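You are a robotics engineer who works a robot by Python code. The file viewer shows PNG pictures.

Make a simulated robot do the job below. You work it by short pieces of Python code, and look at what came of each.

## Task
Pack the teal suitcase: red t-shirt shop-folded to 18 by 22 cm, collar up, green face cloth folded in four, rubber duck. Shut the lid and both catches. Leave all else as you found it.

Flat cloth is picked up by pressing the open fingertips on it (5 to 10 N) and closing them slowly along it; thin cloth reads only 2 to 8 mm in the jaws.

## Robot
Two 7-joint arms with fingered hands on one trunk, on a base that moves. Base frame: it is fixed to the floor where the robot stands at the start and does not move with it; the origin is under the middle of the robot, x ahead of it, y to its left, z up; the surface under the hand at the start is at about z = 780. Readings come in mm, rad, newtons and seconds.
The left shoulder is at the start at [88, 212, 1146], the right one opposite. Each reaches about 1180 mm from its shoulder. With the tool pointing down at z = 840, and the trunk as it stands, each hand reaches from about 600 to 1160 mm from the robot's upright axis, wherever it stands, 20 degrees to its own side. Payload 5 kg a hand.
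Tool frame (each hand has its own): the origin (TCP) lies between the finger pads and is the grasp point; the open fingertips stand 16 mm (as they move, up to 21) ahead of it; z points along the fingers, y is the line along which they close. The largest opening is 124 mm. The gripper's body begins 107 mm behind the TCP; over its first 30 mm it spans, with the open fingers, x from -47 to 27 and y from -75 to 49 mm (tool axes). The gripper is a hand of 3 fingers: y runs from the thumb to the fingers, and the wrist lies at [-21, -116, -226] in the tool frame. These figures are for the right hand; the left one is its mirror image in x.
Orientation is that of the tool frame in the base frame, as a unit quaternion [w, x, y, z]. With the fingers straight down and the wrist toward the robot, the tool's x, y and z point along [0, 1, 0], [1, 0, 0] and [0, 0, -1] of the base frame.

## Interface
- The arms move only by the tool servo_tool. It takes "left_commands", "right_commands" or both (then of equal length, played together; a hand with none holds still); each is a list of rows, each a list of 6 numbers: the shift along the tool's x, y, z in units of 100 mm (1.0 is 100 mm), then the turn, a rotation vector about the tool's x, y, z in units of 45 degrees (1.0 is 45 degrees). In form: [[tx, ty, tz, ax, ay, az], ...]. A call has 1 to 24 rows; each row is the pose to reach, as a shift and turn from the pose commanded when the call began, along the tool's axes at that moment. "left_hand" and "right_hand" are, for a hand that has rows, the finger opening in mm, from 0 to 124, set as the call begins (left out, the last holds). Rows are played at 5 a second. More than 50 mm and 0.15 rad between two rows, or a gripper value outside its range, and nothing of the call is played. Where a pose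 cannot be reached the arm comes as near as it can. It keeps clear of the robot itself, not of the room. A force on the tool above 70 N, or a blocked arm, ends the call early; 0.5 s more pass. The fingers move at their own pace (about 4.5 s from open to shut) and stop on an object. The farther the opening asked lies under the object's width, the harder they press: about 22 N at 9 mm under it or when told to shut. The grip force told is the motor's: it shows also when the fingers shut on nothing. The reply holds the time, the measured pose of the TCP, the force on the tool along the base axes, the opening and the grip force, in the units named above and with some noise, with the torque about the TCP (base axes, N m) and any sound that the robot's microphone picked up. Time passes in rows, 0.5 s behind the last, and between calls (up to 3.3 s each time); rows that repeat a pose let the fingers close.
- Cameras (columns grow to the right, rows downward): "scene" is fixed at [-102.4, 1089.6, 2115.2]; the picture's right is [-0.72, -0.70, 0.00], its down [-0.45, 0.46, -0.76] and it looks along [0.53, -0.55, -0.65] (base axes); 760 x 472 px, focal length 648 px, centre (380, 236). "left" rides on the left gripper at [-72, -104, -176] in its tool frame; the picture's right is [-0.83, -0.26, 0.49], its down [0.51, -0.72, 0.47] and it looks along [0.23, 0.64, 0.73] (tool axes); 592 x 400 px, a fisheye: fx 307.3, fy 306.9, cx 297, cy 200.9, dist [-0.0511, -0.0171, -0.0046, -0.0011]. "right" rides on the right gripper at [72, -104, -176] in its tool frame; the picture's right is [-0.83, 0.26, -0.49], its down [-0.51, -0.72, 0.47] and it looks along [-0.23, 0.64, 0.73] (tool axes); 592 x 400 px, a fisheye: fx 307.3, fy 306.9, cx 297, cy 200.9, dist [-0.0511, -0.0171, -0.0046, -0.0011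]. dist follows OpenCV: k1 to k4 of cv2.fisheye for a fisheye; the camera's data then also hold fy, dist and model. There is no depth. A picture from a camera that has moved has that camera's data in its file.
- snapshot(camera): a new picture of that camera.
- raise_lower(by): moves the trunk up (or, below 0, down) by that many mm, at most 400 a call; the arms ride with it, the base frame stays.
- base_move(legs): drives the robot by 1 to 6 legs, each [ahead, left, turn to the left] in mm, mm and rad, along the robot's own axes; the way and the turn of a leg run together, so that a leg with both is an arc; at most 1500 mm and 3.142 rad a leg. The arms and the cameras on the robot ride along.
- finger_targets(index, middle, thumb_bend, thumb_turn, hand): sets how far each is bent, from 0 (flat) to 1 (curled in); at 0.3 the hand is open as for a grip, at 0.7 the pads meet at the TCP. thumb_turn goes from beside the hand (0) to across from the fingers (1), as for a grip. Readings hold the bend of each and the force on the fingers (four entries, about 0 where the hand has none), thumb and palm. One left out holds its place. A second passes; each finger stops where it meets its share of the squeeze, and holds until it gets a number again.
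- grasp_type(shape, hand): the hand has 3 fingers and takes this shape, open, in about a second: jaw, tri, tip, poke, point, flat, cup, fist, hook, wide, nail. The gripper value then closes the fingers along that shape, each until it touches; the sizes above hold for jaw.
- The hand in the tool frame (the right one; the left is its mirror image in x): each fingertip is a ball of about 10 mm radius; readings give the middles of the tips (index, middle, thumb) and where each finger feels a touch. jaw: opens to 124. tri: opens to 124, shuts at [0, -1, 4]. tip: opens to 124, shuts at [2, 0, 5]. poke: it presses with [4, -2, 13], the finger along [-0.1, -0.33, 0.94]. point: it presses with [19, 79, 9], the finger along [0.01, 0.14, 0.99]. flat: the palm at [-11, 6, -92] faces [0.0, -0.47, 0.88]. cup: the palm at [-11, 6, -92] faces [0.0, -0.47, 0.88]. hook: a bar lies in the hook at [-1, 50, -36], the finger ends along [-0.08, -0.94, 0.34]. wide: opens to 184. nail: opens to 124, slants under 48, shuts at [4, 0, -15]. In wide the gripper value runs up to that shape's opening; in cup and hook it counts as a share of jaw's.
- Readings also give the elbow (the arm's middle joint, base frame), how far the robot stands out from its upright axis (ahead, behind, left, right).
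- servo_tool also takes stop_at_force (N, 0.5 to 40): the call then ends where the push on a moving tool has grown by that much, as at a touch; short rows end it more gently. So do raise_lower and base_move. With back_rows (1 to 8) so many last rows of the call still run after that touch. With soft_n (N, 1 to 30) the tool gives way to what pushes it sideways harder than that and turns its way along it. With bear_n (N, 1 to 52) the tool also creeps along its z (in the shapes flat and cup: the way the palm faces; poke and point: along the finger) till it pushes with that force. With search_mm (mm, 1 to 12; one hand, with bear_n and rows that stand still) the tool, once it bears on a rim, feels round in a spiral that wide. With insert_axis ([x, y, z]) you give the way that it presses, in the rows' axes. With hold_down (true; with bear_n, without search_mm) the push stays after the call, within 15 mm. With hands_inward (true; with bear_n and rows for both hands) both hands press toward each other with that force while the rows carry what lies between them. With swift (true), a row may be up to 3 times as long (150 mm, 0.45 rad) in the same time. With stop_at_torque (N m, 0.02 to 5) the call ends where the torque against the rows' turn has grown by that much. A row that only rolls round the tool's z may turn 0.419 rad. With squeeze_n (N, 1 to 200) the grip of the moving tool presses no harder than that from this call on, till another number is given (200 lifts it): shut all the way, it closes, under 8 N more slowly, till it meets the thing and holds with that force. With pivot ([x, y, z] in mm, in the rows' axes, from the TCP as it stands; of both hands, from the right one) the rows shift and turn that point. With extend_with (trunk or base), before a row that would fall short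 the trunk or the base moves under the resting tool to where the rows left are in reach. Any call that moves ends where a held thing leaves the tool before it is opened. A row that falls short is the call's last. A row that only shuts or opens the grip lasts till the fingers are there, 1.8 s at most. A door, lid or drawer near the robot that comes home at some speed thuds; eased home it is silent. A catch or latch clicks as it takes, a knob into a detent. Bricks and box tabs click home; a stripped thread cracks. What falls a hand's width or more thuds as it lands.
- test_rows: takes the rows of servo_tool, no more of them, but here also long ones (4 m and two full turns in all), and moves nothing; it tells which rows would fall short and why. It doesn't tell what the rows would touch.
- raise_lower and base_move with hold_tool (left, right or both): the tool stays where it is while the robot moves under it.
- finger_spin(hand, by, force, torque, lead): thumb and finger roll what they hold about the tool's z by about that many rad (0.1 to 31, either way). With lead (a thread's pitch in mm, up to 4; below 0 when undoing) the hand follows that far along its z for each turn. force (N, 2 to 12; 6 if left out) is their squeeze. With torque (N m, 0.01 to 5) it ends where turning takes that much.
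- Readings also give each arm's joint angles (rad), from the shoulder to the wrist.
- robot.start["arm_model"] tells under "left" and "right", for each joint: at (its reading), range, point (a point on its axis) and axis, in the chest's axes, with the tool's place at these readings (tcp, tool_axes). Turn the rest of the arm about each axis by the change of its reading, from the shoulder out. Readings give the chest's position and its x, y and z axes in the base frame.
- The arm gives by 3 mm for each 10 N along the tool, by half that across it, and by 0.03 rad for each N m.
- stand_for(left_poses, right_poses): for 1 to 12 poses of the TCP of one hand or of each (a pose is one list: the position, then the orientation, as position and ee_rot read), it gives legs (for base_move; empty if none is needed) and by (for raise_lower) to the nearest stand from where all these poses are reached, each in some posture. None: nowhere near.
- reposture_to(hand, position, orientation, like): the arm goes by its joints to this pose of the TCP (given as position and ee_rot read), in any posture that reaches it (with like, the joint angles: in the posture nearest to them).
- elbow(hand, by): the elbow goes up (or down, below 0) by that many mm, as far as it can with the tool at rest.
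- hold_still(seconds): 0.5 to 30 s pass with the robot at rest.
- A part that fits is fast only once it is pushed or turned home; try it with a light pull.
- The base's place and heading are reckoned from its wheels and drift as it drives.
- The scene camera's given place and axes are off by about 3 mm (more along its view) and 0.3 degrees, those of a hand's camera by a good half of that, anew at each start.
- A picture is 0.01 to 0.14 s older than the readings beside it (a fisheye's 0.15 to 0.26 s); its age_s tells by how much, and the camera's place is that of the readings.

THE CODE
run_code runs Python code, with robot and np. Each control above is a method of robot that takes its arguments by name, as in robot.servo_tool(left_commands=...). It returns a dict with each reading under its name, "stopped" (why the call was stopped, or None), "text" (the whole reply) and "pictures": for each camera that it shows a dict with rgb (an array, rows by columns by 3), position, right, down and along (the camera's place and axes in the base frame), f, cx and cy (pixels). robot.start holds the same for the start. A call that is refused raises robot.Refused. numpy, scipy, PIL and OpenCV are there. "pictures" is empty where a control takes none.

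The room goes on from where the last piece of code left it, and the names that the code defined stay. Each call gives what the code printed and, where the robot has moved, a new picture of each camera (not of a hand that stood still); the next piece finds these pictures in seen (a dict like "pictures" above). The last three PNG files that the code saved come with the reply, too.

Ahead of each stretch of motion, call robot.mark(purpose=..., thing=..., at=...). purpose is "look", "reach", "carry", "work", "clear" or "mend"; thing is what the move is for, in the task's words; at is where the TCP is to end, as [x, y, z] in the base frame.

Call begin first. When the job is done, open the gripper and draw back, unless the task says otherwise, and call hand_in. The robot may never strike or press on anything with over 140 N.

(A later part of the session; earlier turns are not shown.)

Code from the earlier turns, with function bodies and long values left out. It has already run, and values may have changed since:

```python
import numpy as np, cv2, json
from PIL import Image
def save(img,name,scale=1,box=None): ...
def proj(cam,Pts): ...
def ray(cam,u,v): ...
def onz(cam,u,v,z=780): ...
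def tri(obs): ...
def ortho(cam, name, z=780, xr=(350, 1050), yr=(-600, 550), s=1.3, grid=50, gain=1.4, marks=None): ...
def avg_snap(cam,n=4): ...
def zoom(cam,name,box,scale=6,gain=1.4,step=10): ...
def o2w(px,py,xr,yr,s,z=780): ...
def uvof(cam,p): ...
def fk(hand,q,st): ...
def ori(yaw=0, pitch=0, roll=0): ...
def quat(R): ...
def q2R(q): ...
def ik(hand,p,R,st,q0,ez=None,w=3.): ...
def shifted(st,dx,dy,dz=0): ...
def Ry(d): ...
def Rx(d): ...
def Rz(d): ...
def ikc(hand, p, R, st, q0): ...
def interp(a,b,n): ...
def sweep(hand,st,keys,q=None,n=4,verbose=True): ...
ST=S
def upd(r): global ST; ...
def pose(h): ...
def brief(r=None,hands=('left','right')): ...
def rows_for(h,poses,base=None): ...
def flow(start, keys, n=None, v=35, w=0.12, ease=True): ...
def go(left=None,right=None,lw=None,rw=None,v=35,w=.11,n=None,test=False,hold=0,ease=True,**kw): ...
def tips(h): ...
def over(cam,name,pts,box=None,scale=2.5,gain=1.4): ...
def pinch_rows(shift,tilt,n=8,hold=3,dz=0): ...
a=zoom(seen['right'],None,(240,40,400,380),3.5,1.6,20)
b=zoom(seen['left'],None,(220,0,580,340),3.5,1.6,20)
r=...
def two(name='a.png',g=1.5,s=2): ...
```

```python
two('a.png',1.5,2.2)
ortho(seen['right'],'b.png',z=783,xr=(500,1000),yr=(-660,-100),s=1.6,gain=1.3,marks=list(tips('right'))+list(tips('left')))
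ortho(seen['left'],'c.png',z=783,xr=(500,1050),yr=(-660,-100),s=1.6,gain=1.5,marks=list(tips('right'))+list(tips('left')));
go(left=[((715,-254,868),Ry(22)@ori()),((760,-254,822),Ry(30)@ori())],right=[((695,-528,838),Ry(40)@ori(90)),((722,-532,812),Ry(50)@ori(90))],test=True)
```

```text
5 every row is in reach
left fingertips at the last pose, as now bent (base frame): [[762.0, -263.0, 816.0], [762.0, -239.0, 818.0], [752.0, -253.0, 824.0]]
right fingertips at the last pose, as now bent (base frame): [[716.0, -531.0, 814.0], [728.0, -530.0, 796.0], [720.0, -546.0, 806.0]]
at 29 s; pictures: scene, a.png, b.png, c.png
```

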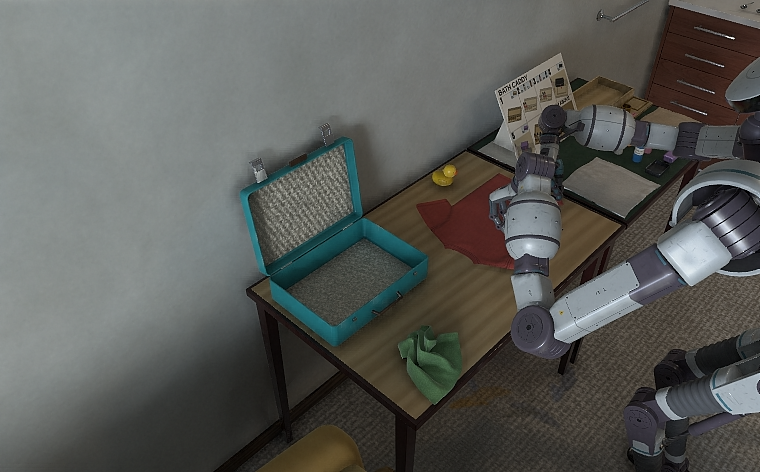

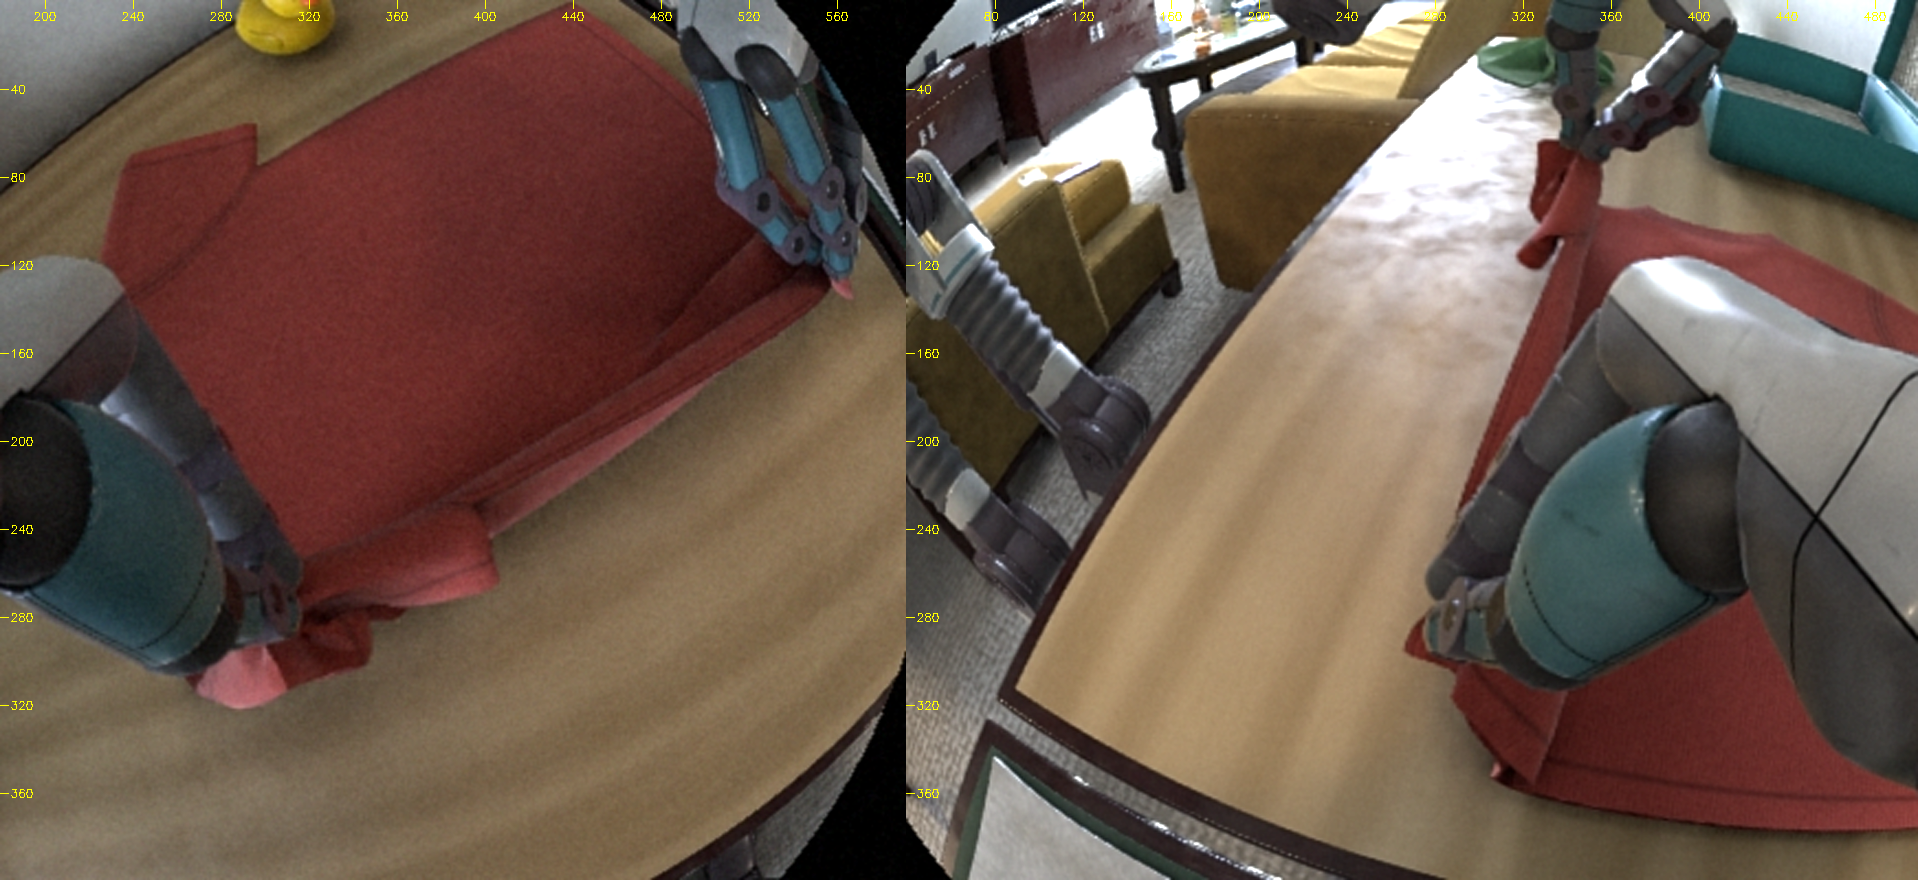

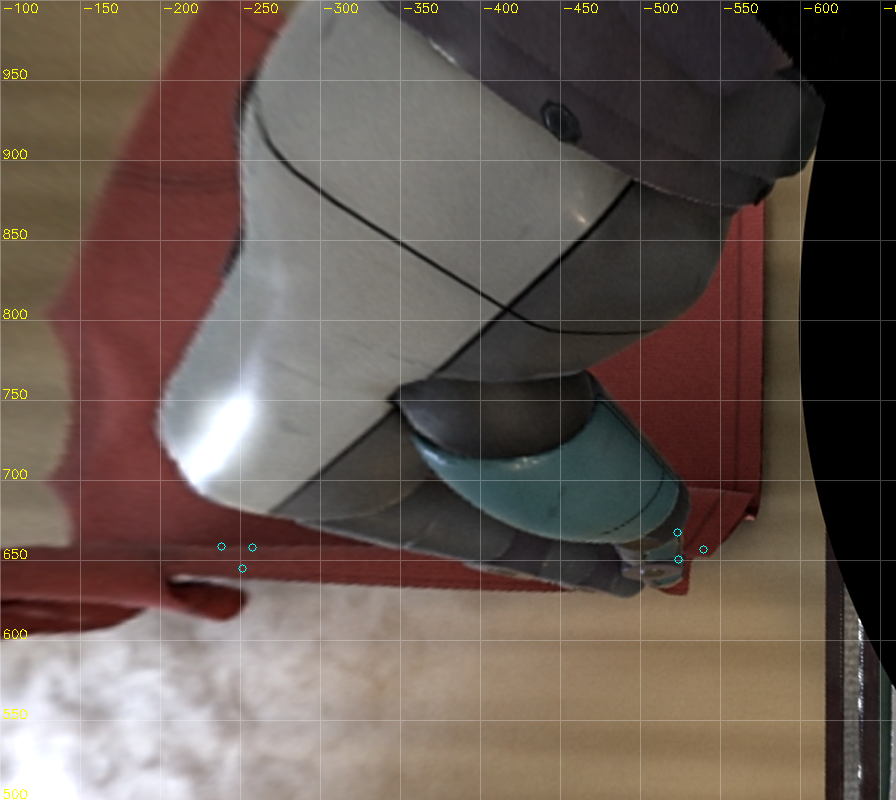

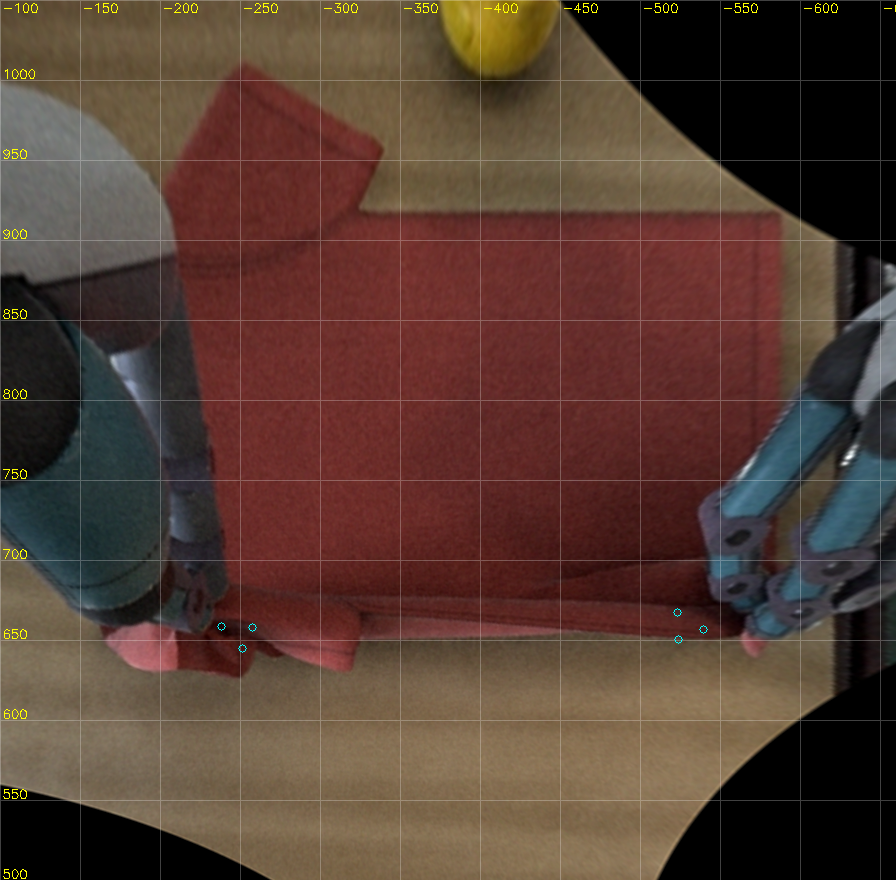

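```python
robot.mark(purpose='work',thing='red t-shirt',at=[760,-254,818])
r=go(left=[((715,-254,866),Ry(22)@ori()),((760,-254,818),Ry(30)@ori())],right=[((695,-529,836),Ry(40)@ori(90)),((722,-534,814),Ry(50)@ori(90))],n=8)
two('a.png',1.5,2.2)
ortho(seen['left'],'c.png',z=785,xr=(550,1050),yr=(-660,-100),s=1.6,gain=1.5,marks=list(tips('right'))+list(tips('left')));
```

```text
t 31.0 stopped None base [34.0, -362.7, 0.004]
  left [760.0, -253.7, 818.5] z [-0.5   0.   -0.87] y [ 0.87 -0.   -0.5 ] F [-0.4, 0.5, 0.1] w 0.0 g 2.9 elb [418.1, -2.0, 943.1] q [ 1.15  0.36 -0.65  1.55  0.63 -1.83  0.61]
  right [721.6, -533.6, 814.2] z [-0.77  0.   -0.64] y [-0.  1.  0.] F [0.2, 0.3, 0.5] w 0.0 g 21.8 elb [483.1, -734.1, 1030.0] q [ 1.41  0.4  -0.95  0.79  1.86 -1.93 -0.9 ]
at 31 s; pictures: scene, right, left, a.png, c.png
```

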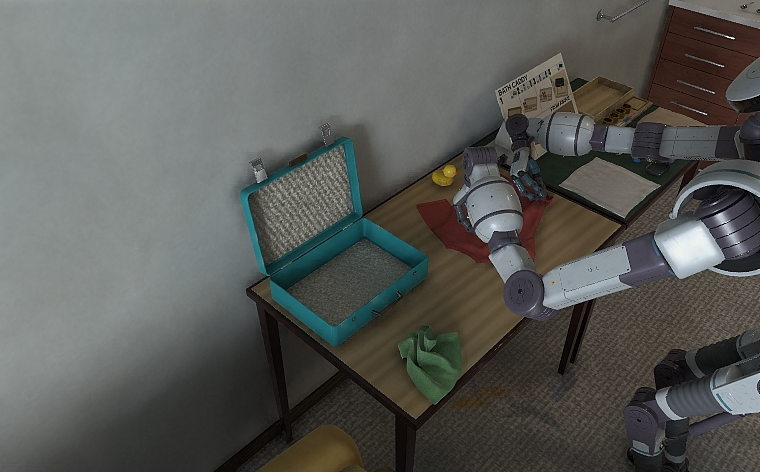

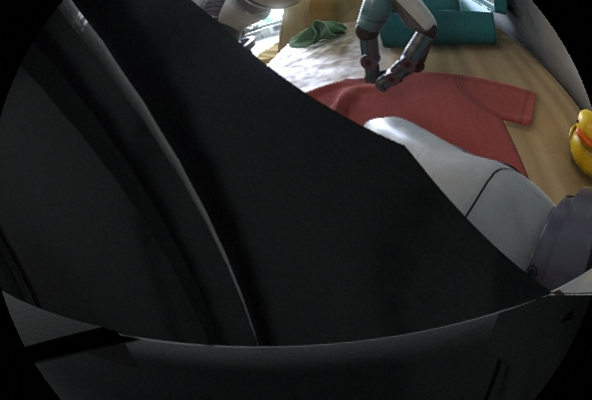

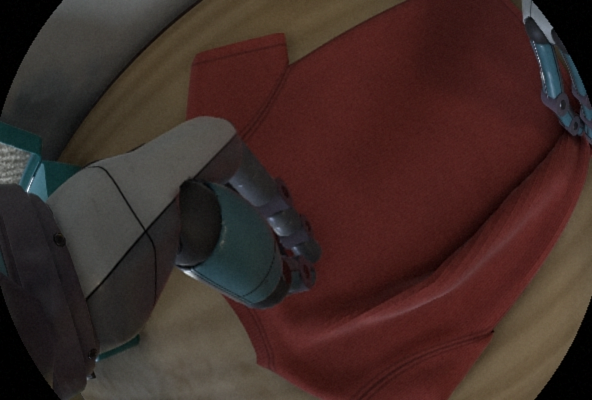

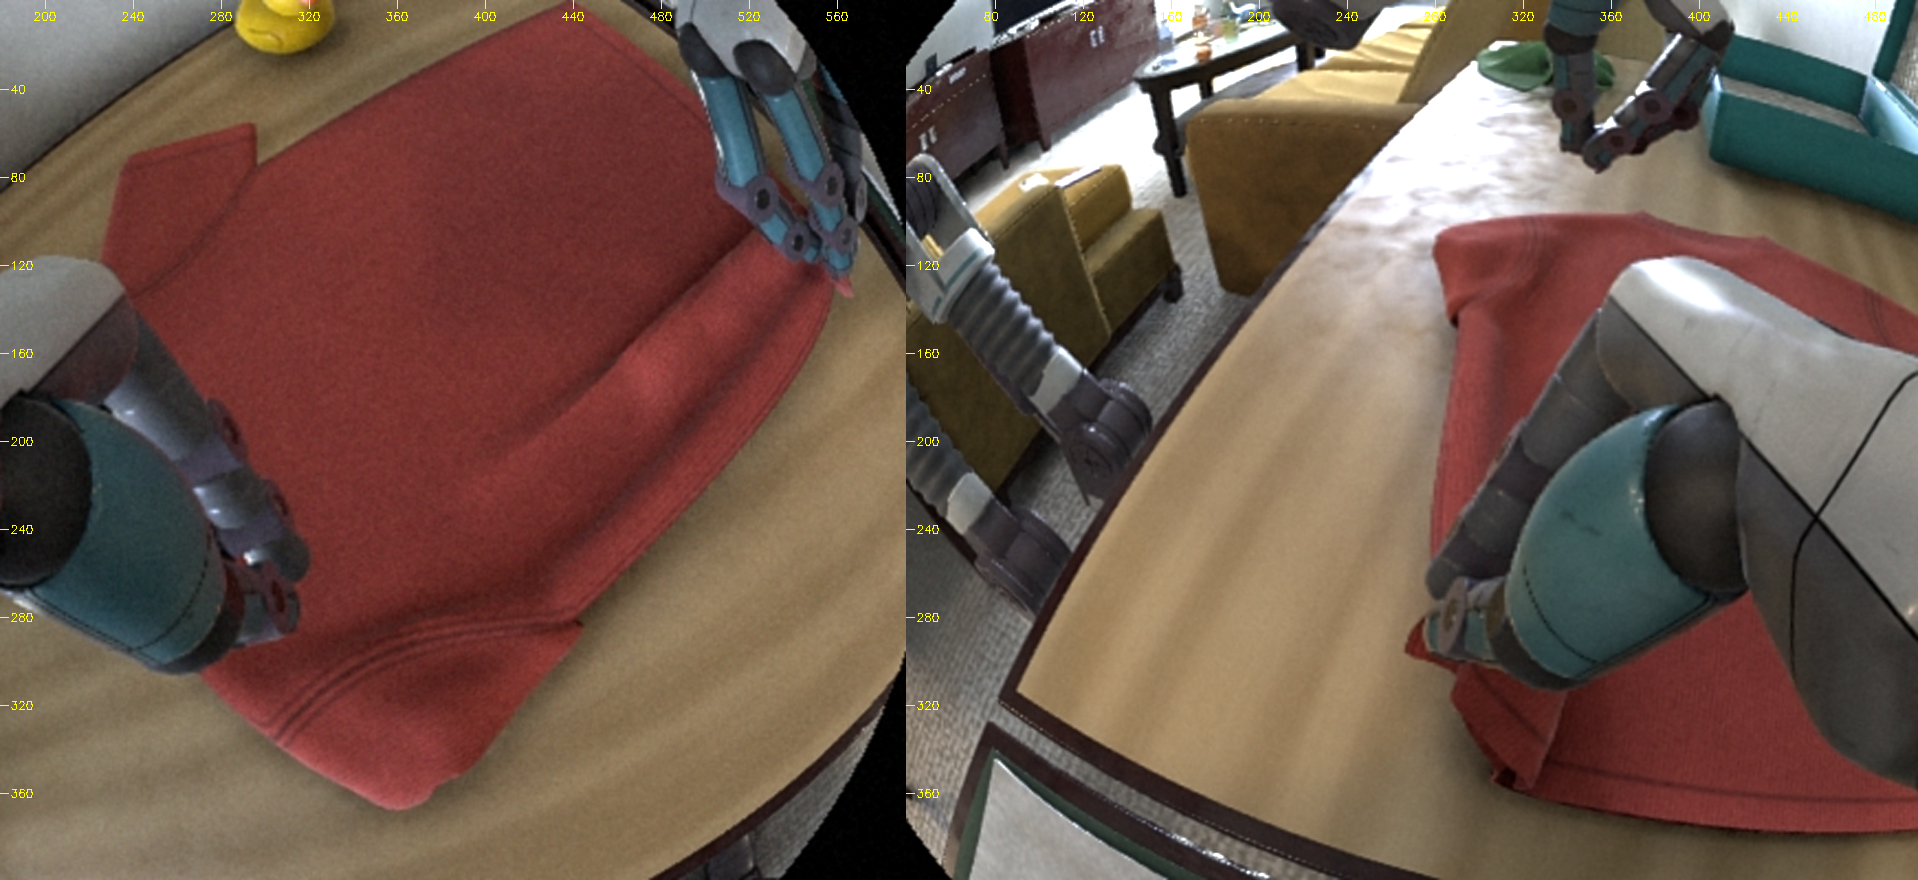

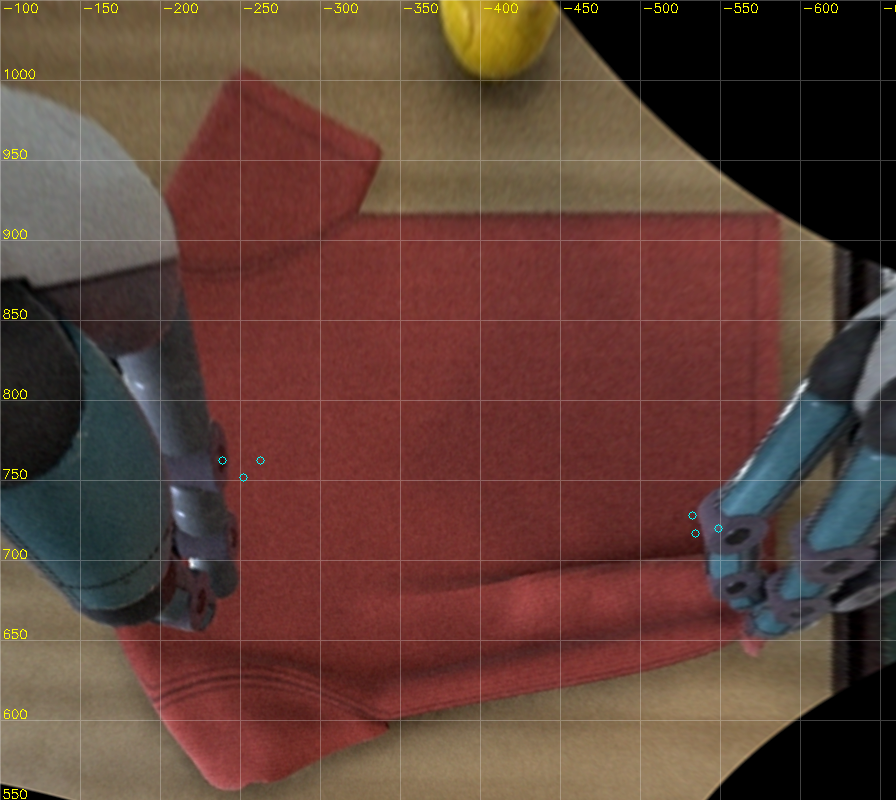

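```python
print(ST['text'])
l4=avg_snap('left',2); sc4=avg_snap('scene',4); r4=avg_snap('right',2)
zoom(sc4,'a.png',(400,140,600,300),7,1.6)
ortho(l4,'b.png',z=785,xr=(500,1050),yr=(-660,-100),s=1.6,gain=1.5,marks=list(tips('right'))+list(tips('left')));
zoom(l4,'c.png',(180,0,592,400),3,1.6,20);
```

```text
time_s: 31.0
left_position: [760.0, -253.7, 818.5]
left_ee_rot: [-0.184, 0.684, 0.682, -0.183]
left_wrist_force: [-0.4, 0.5, 0.1]
left_ft_torque: [-0.1, -0.07, 0.0]
left_width: 0.0
left_gripper_force: 2.9
left_shape: jaw
left_bend: [0.7, 0.71, 0.7, 1.0]
left_finger forces: [0.1, 0.0, 0.0, 0.1, 0.0, 0.1]
left_fingertips: [[-8.9, 5.8, 5.1], [14.4, 4.5, 3.6], [1.4, -8.2, 2.6]]
left_joint angles: [1.152, 0.361, -0.648, 1.546, 0.634, -1.829, 0.607]
left_elbow: [418.1, -2.0, 943.1]
right_position: [721.6, -533.6, 814.2]
right_ee_rot: [-0.423, -0.002, 0.906, 0.001]
right_wrist_force: [0.2, 0.3, 0.5]
right_ft_torque: [0.05, 0.01, 0.1]
right_width: 0.0
right_gripper_force: 21.8
right_shape: jaw
right_bend: [0.71, 0.72, 0.7, 1.0]
right_finger forces: [0.0, 0.0, 0.1, 0.0, 0.0, 0.0]
right_fingertips: [[4.4, -1.2, 2.9], [-16.1, 1.0, 5.4], [-2.8, -15.4, 4.8]]
right_joint angles: [1.407, 0.401, -0.953, 0.789, 1.861, -1.932, -0.895]
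right_elbow: [483.1, -734.1, 1030.0]
left joints allow a turn about the tool's z of: [2.269, -2.094]
right joints allow a turn about the tool's z of: [3.316, -0.175]
trunk travel left (down, up): [-458.0, 105.0]
robot x, y, heading: [34.0, -362.7, 0.004]
stands out: [930.0, 260.0, 460.0, 460.0]
chest position: [78.4, -363.4, 1274.9]
chest axes: [[0.9081, 0.0022, -0.4187], [-0.0023, 1.0, 0.0001], [0.4187, 0.0009, 0.9081]]
at 31 s; pictures: a.png, b.png, c.png
```

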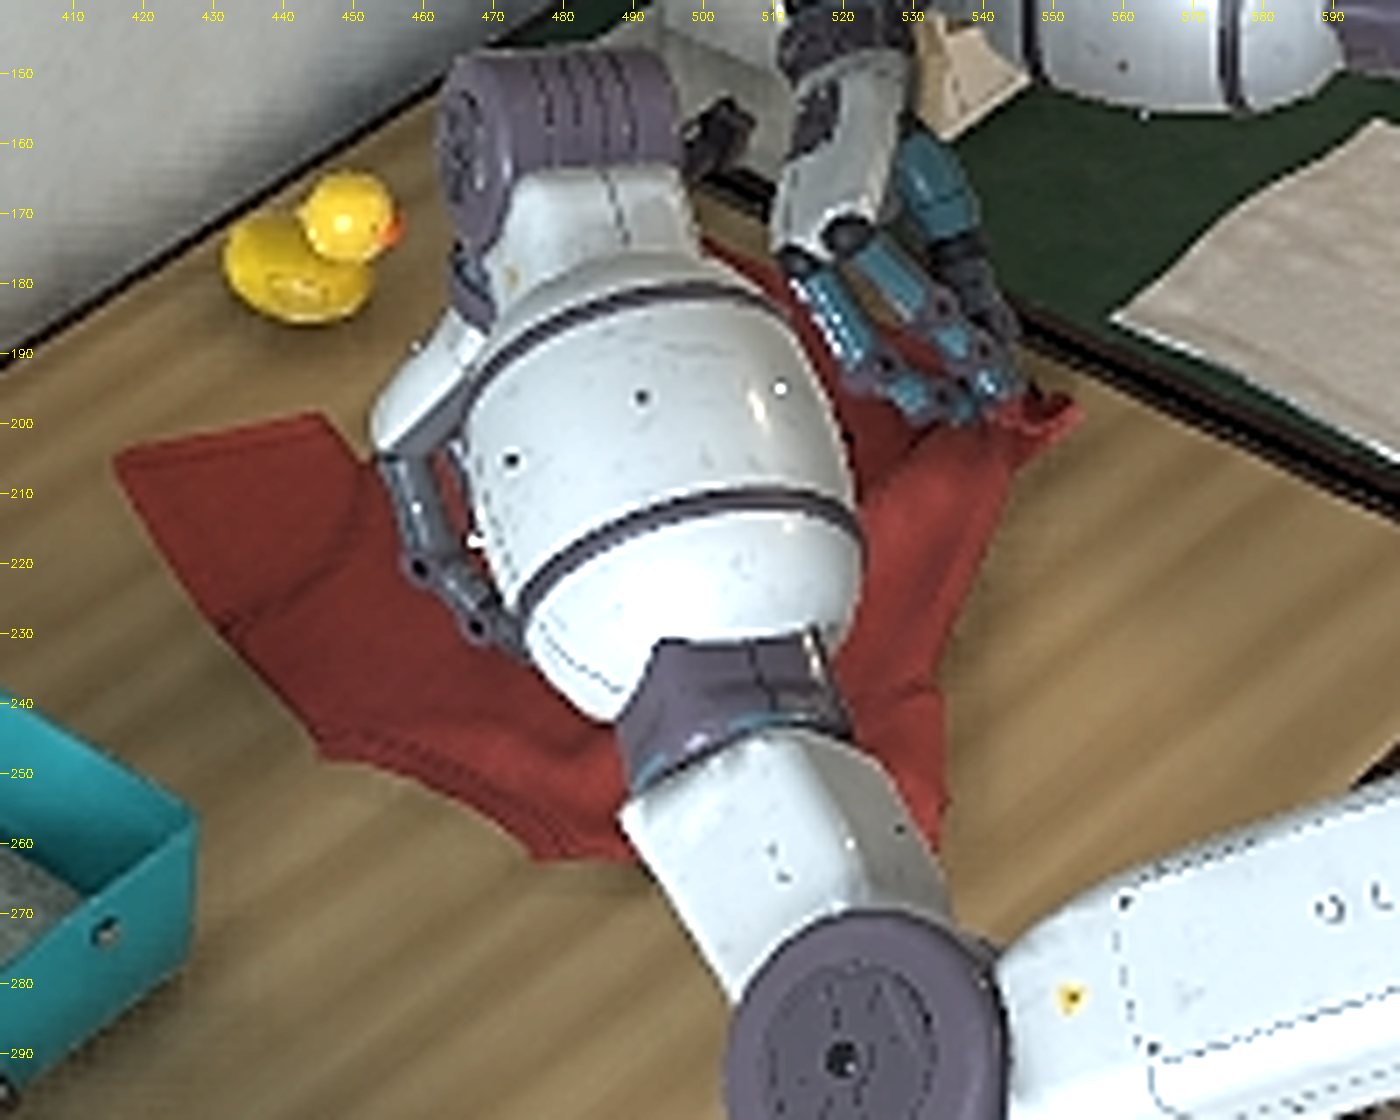

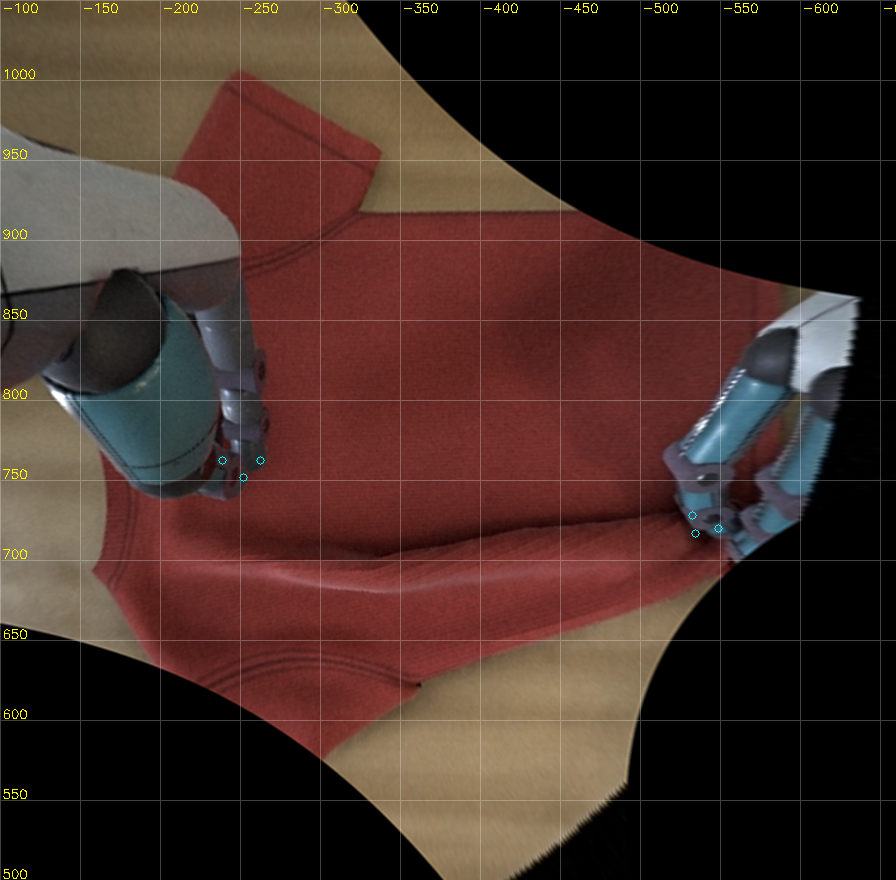

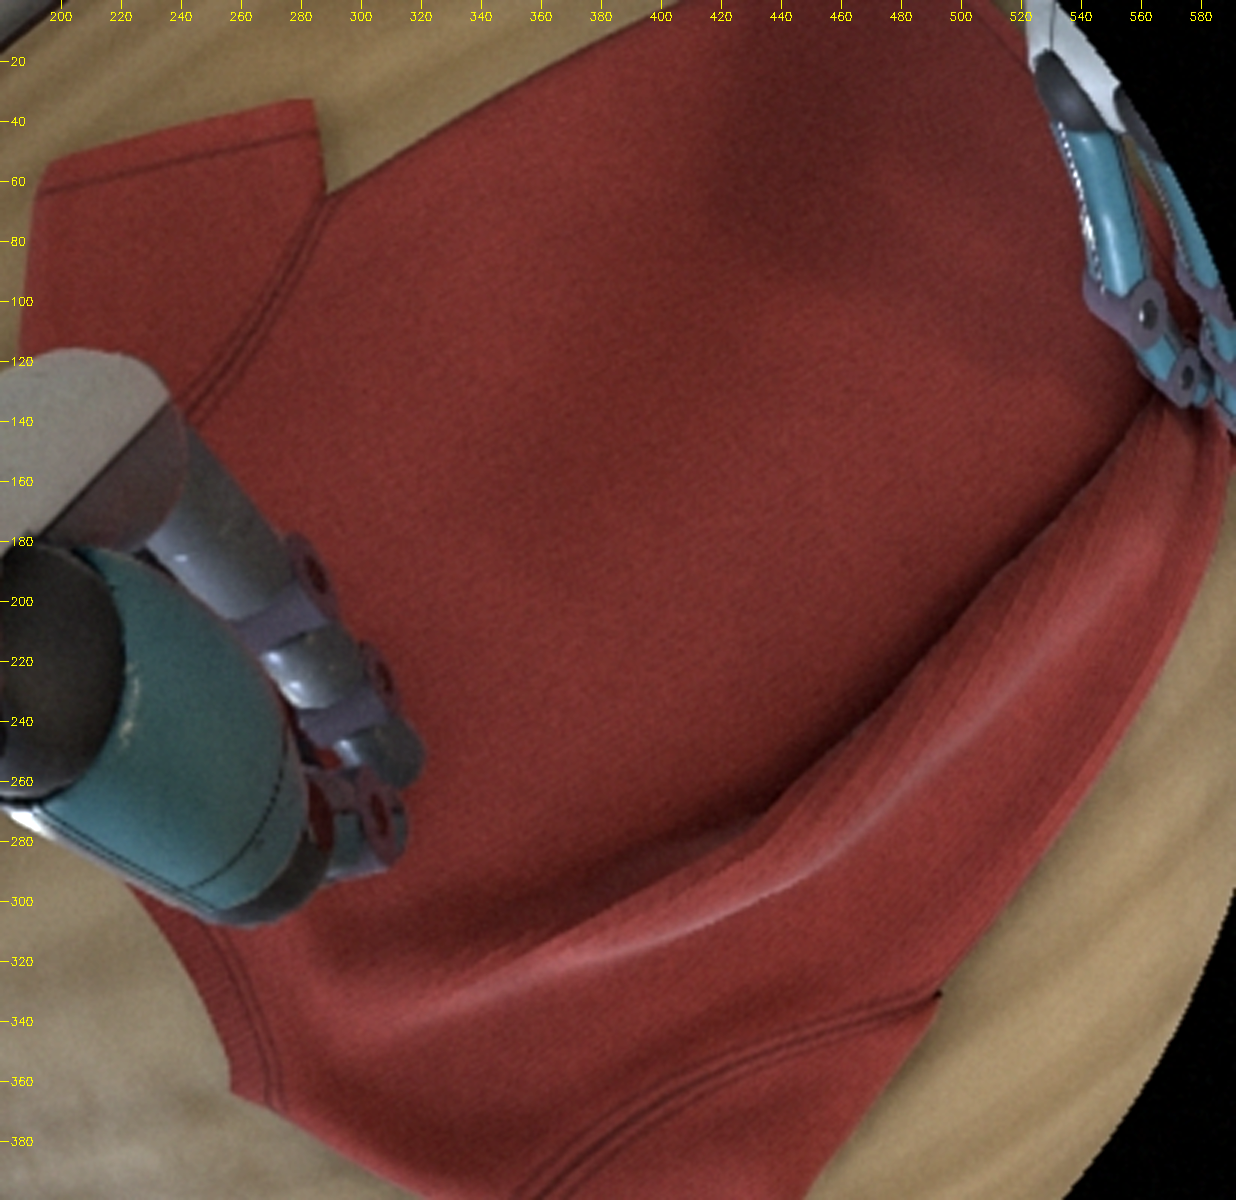

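```python
robot.mark(purpose='mend',thing='red t-shirt',at=[590,-275,870])
r=go(left=[((700,-260,865),Ry(15)@ori()),((590,-275,870),ori())],right=[((665,-528,825),Ry(25)@ori(90)),((600,-520,808),ori(90))],lw=70,n=12)
def pics(r=None):
    return {h:robot.snapshot(camera=h)['pictures'][h] for h in('left','right')}
def two(C,name='a.png',g=1.5,s=2):
    Image.fromarray(np.hstack([zoom(C[h],None,b,s,g,40) for h,b in(('left',(180,0,592,400)),('right',(40,0,500,400)))])).save(name)
def both(C,name='b.png',z=784,xr=(480,1050),yr=(-660,-100),s=1.5,marks=True):
    ims=[]
    for h in('left','right'):
        ortho(C[h],'_t.png',z=z,xr=xr,yr=yr,s=s,gain=1.5,marks=list(tips('right'))+list(tips('left')) if marks else None); ims.append(np.array(Image.open('_t.png')))
    import os; os.remove('_t.png')
    Image.fromarray(np.hstack(ims)).save(name)
C=pics(); two(C); both(C)
```

```text
t 34.6 stopped None base [34.0, -362.7, 0.004]
  left [590.1, -276.3, 870.2] z [-0. -0. -1.] y [ 1.    0.01 -0.  ] F [0.5, 0.2, -0.2] w 69.3 g 0.0 elb [280.0, 88.0, 892.9] q [ 0.83  0.57 -0.72  2.34  0.23 -1.75  0.92]
  right [599.9, -520.1, 807.9] z [-0.01 -0.   -1.  ] y [-0.  1. -0.] F [0.3, 0.3, -0.3] w 0.0 g 22.0 elb [295.8, -934.9, 1018.8] q [ 1.03  0.91 -0.85  1.95  1.49 -1.19 -0.83]
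at 35 s; pictures: scene, right, left, a.png, b.png
```

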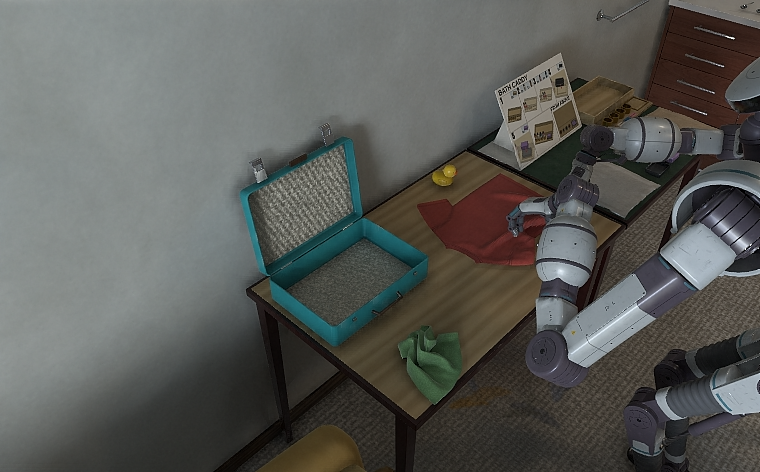

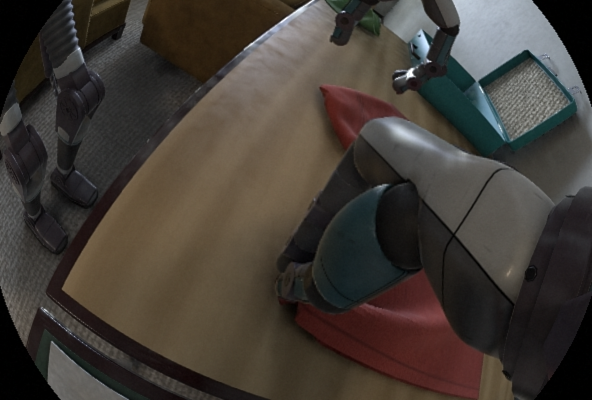

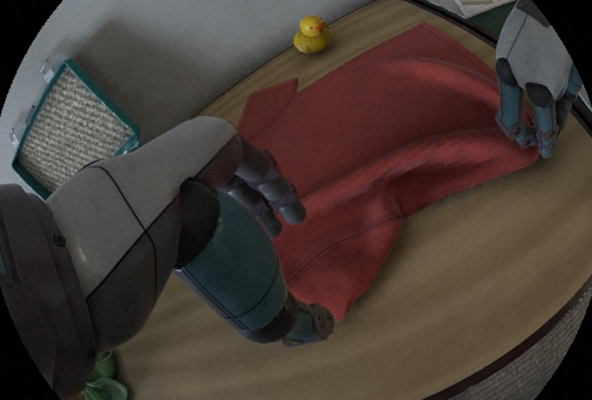

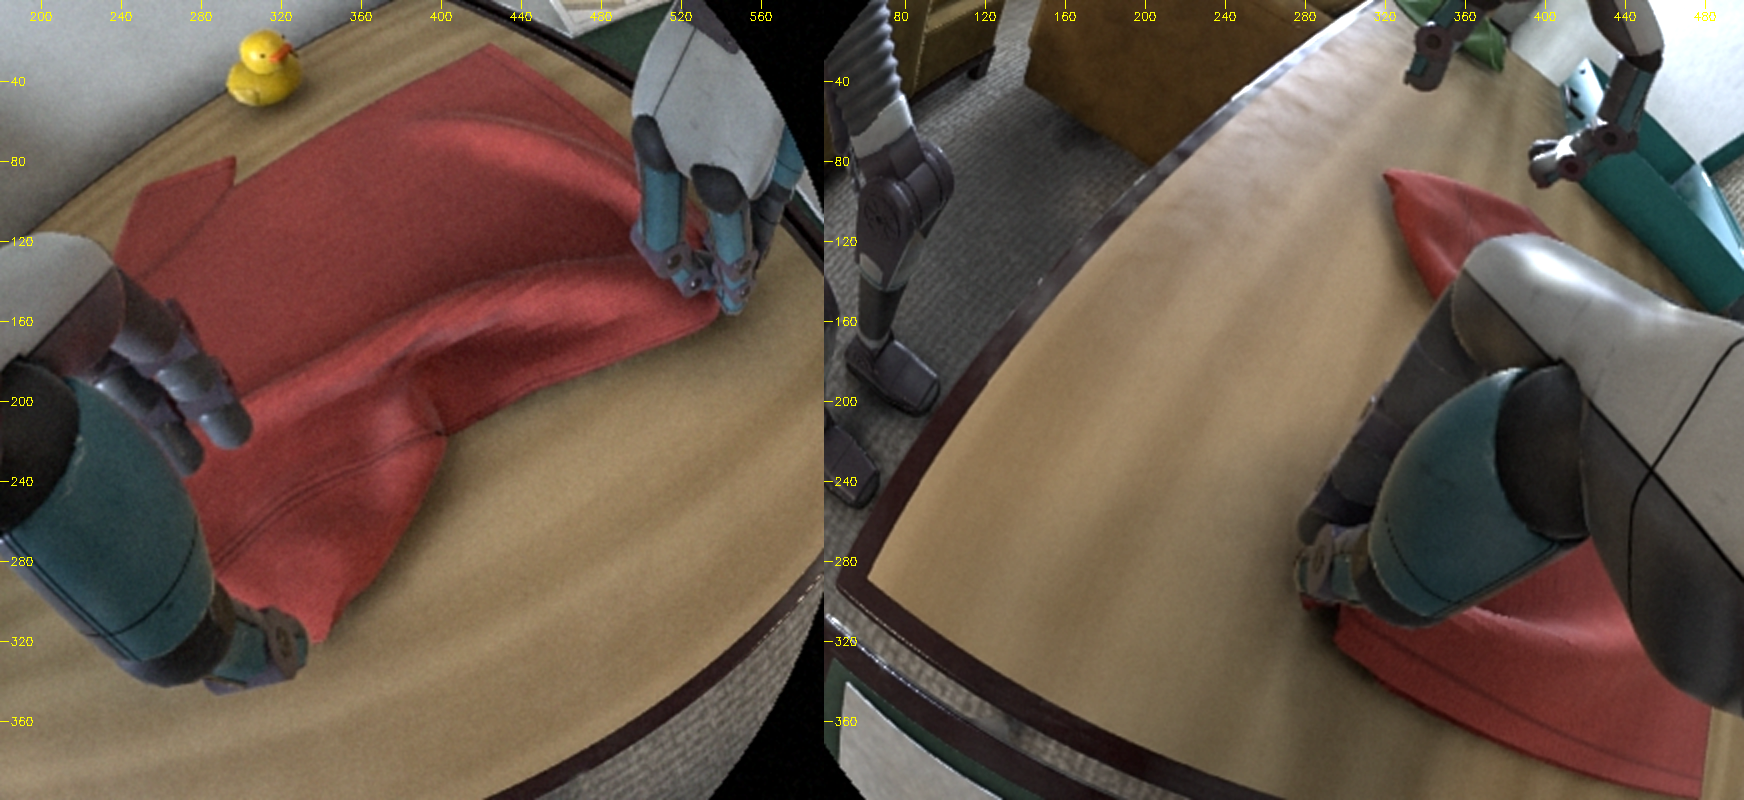

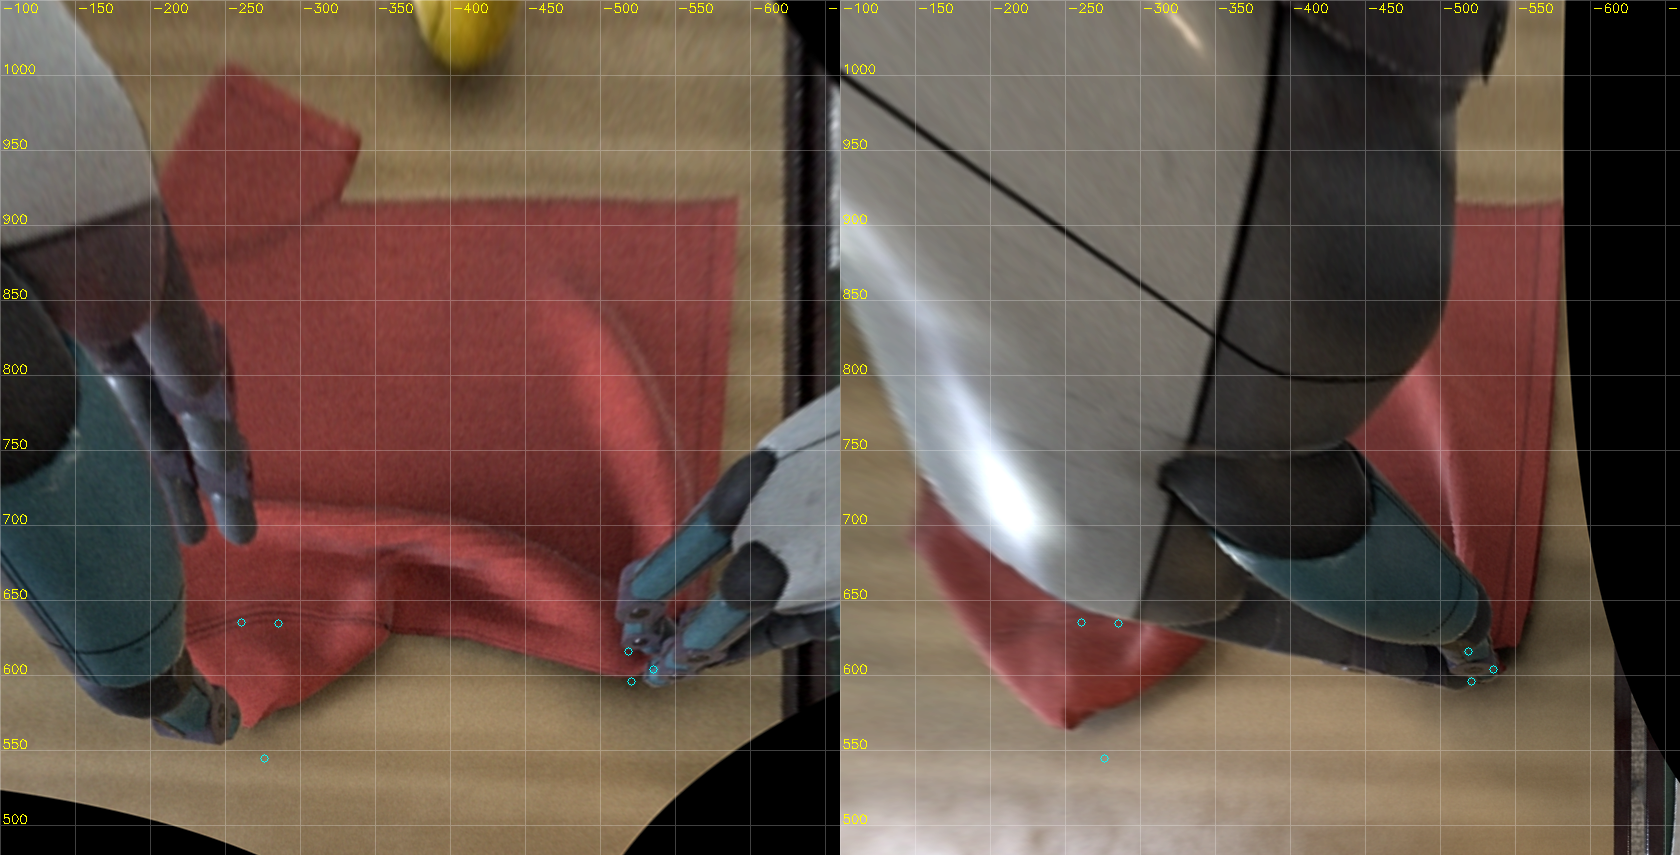

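```python
robot.mark(purpose='mend',thing='red t-shirt',at=[592,-270,800])
r=go(left=[((592,-272,850),ori(-65)),((592,-270,826),ori(-90,1.5))],lw=52,w=.12)
C=pics(); two(C); both(C)
```

```text
t 38.4 stopped None base [34.0, -362.7, 0.004]
  left [591.6, -270.2, 826.1] z [ 0.   -0.02 -1.  ] y [-0.01 -1.    0.02] F [-0.4, 0.3, -0.9] w 51.7 g 0.0 elb [313.0, 171.0, 985.0] q [ 1.02  0.79 -0.82  2.    1.4  -1.24 -0.72]
at 38 s; pictures: scene, left, a.png, b.png
```

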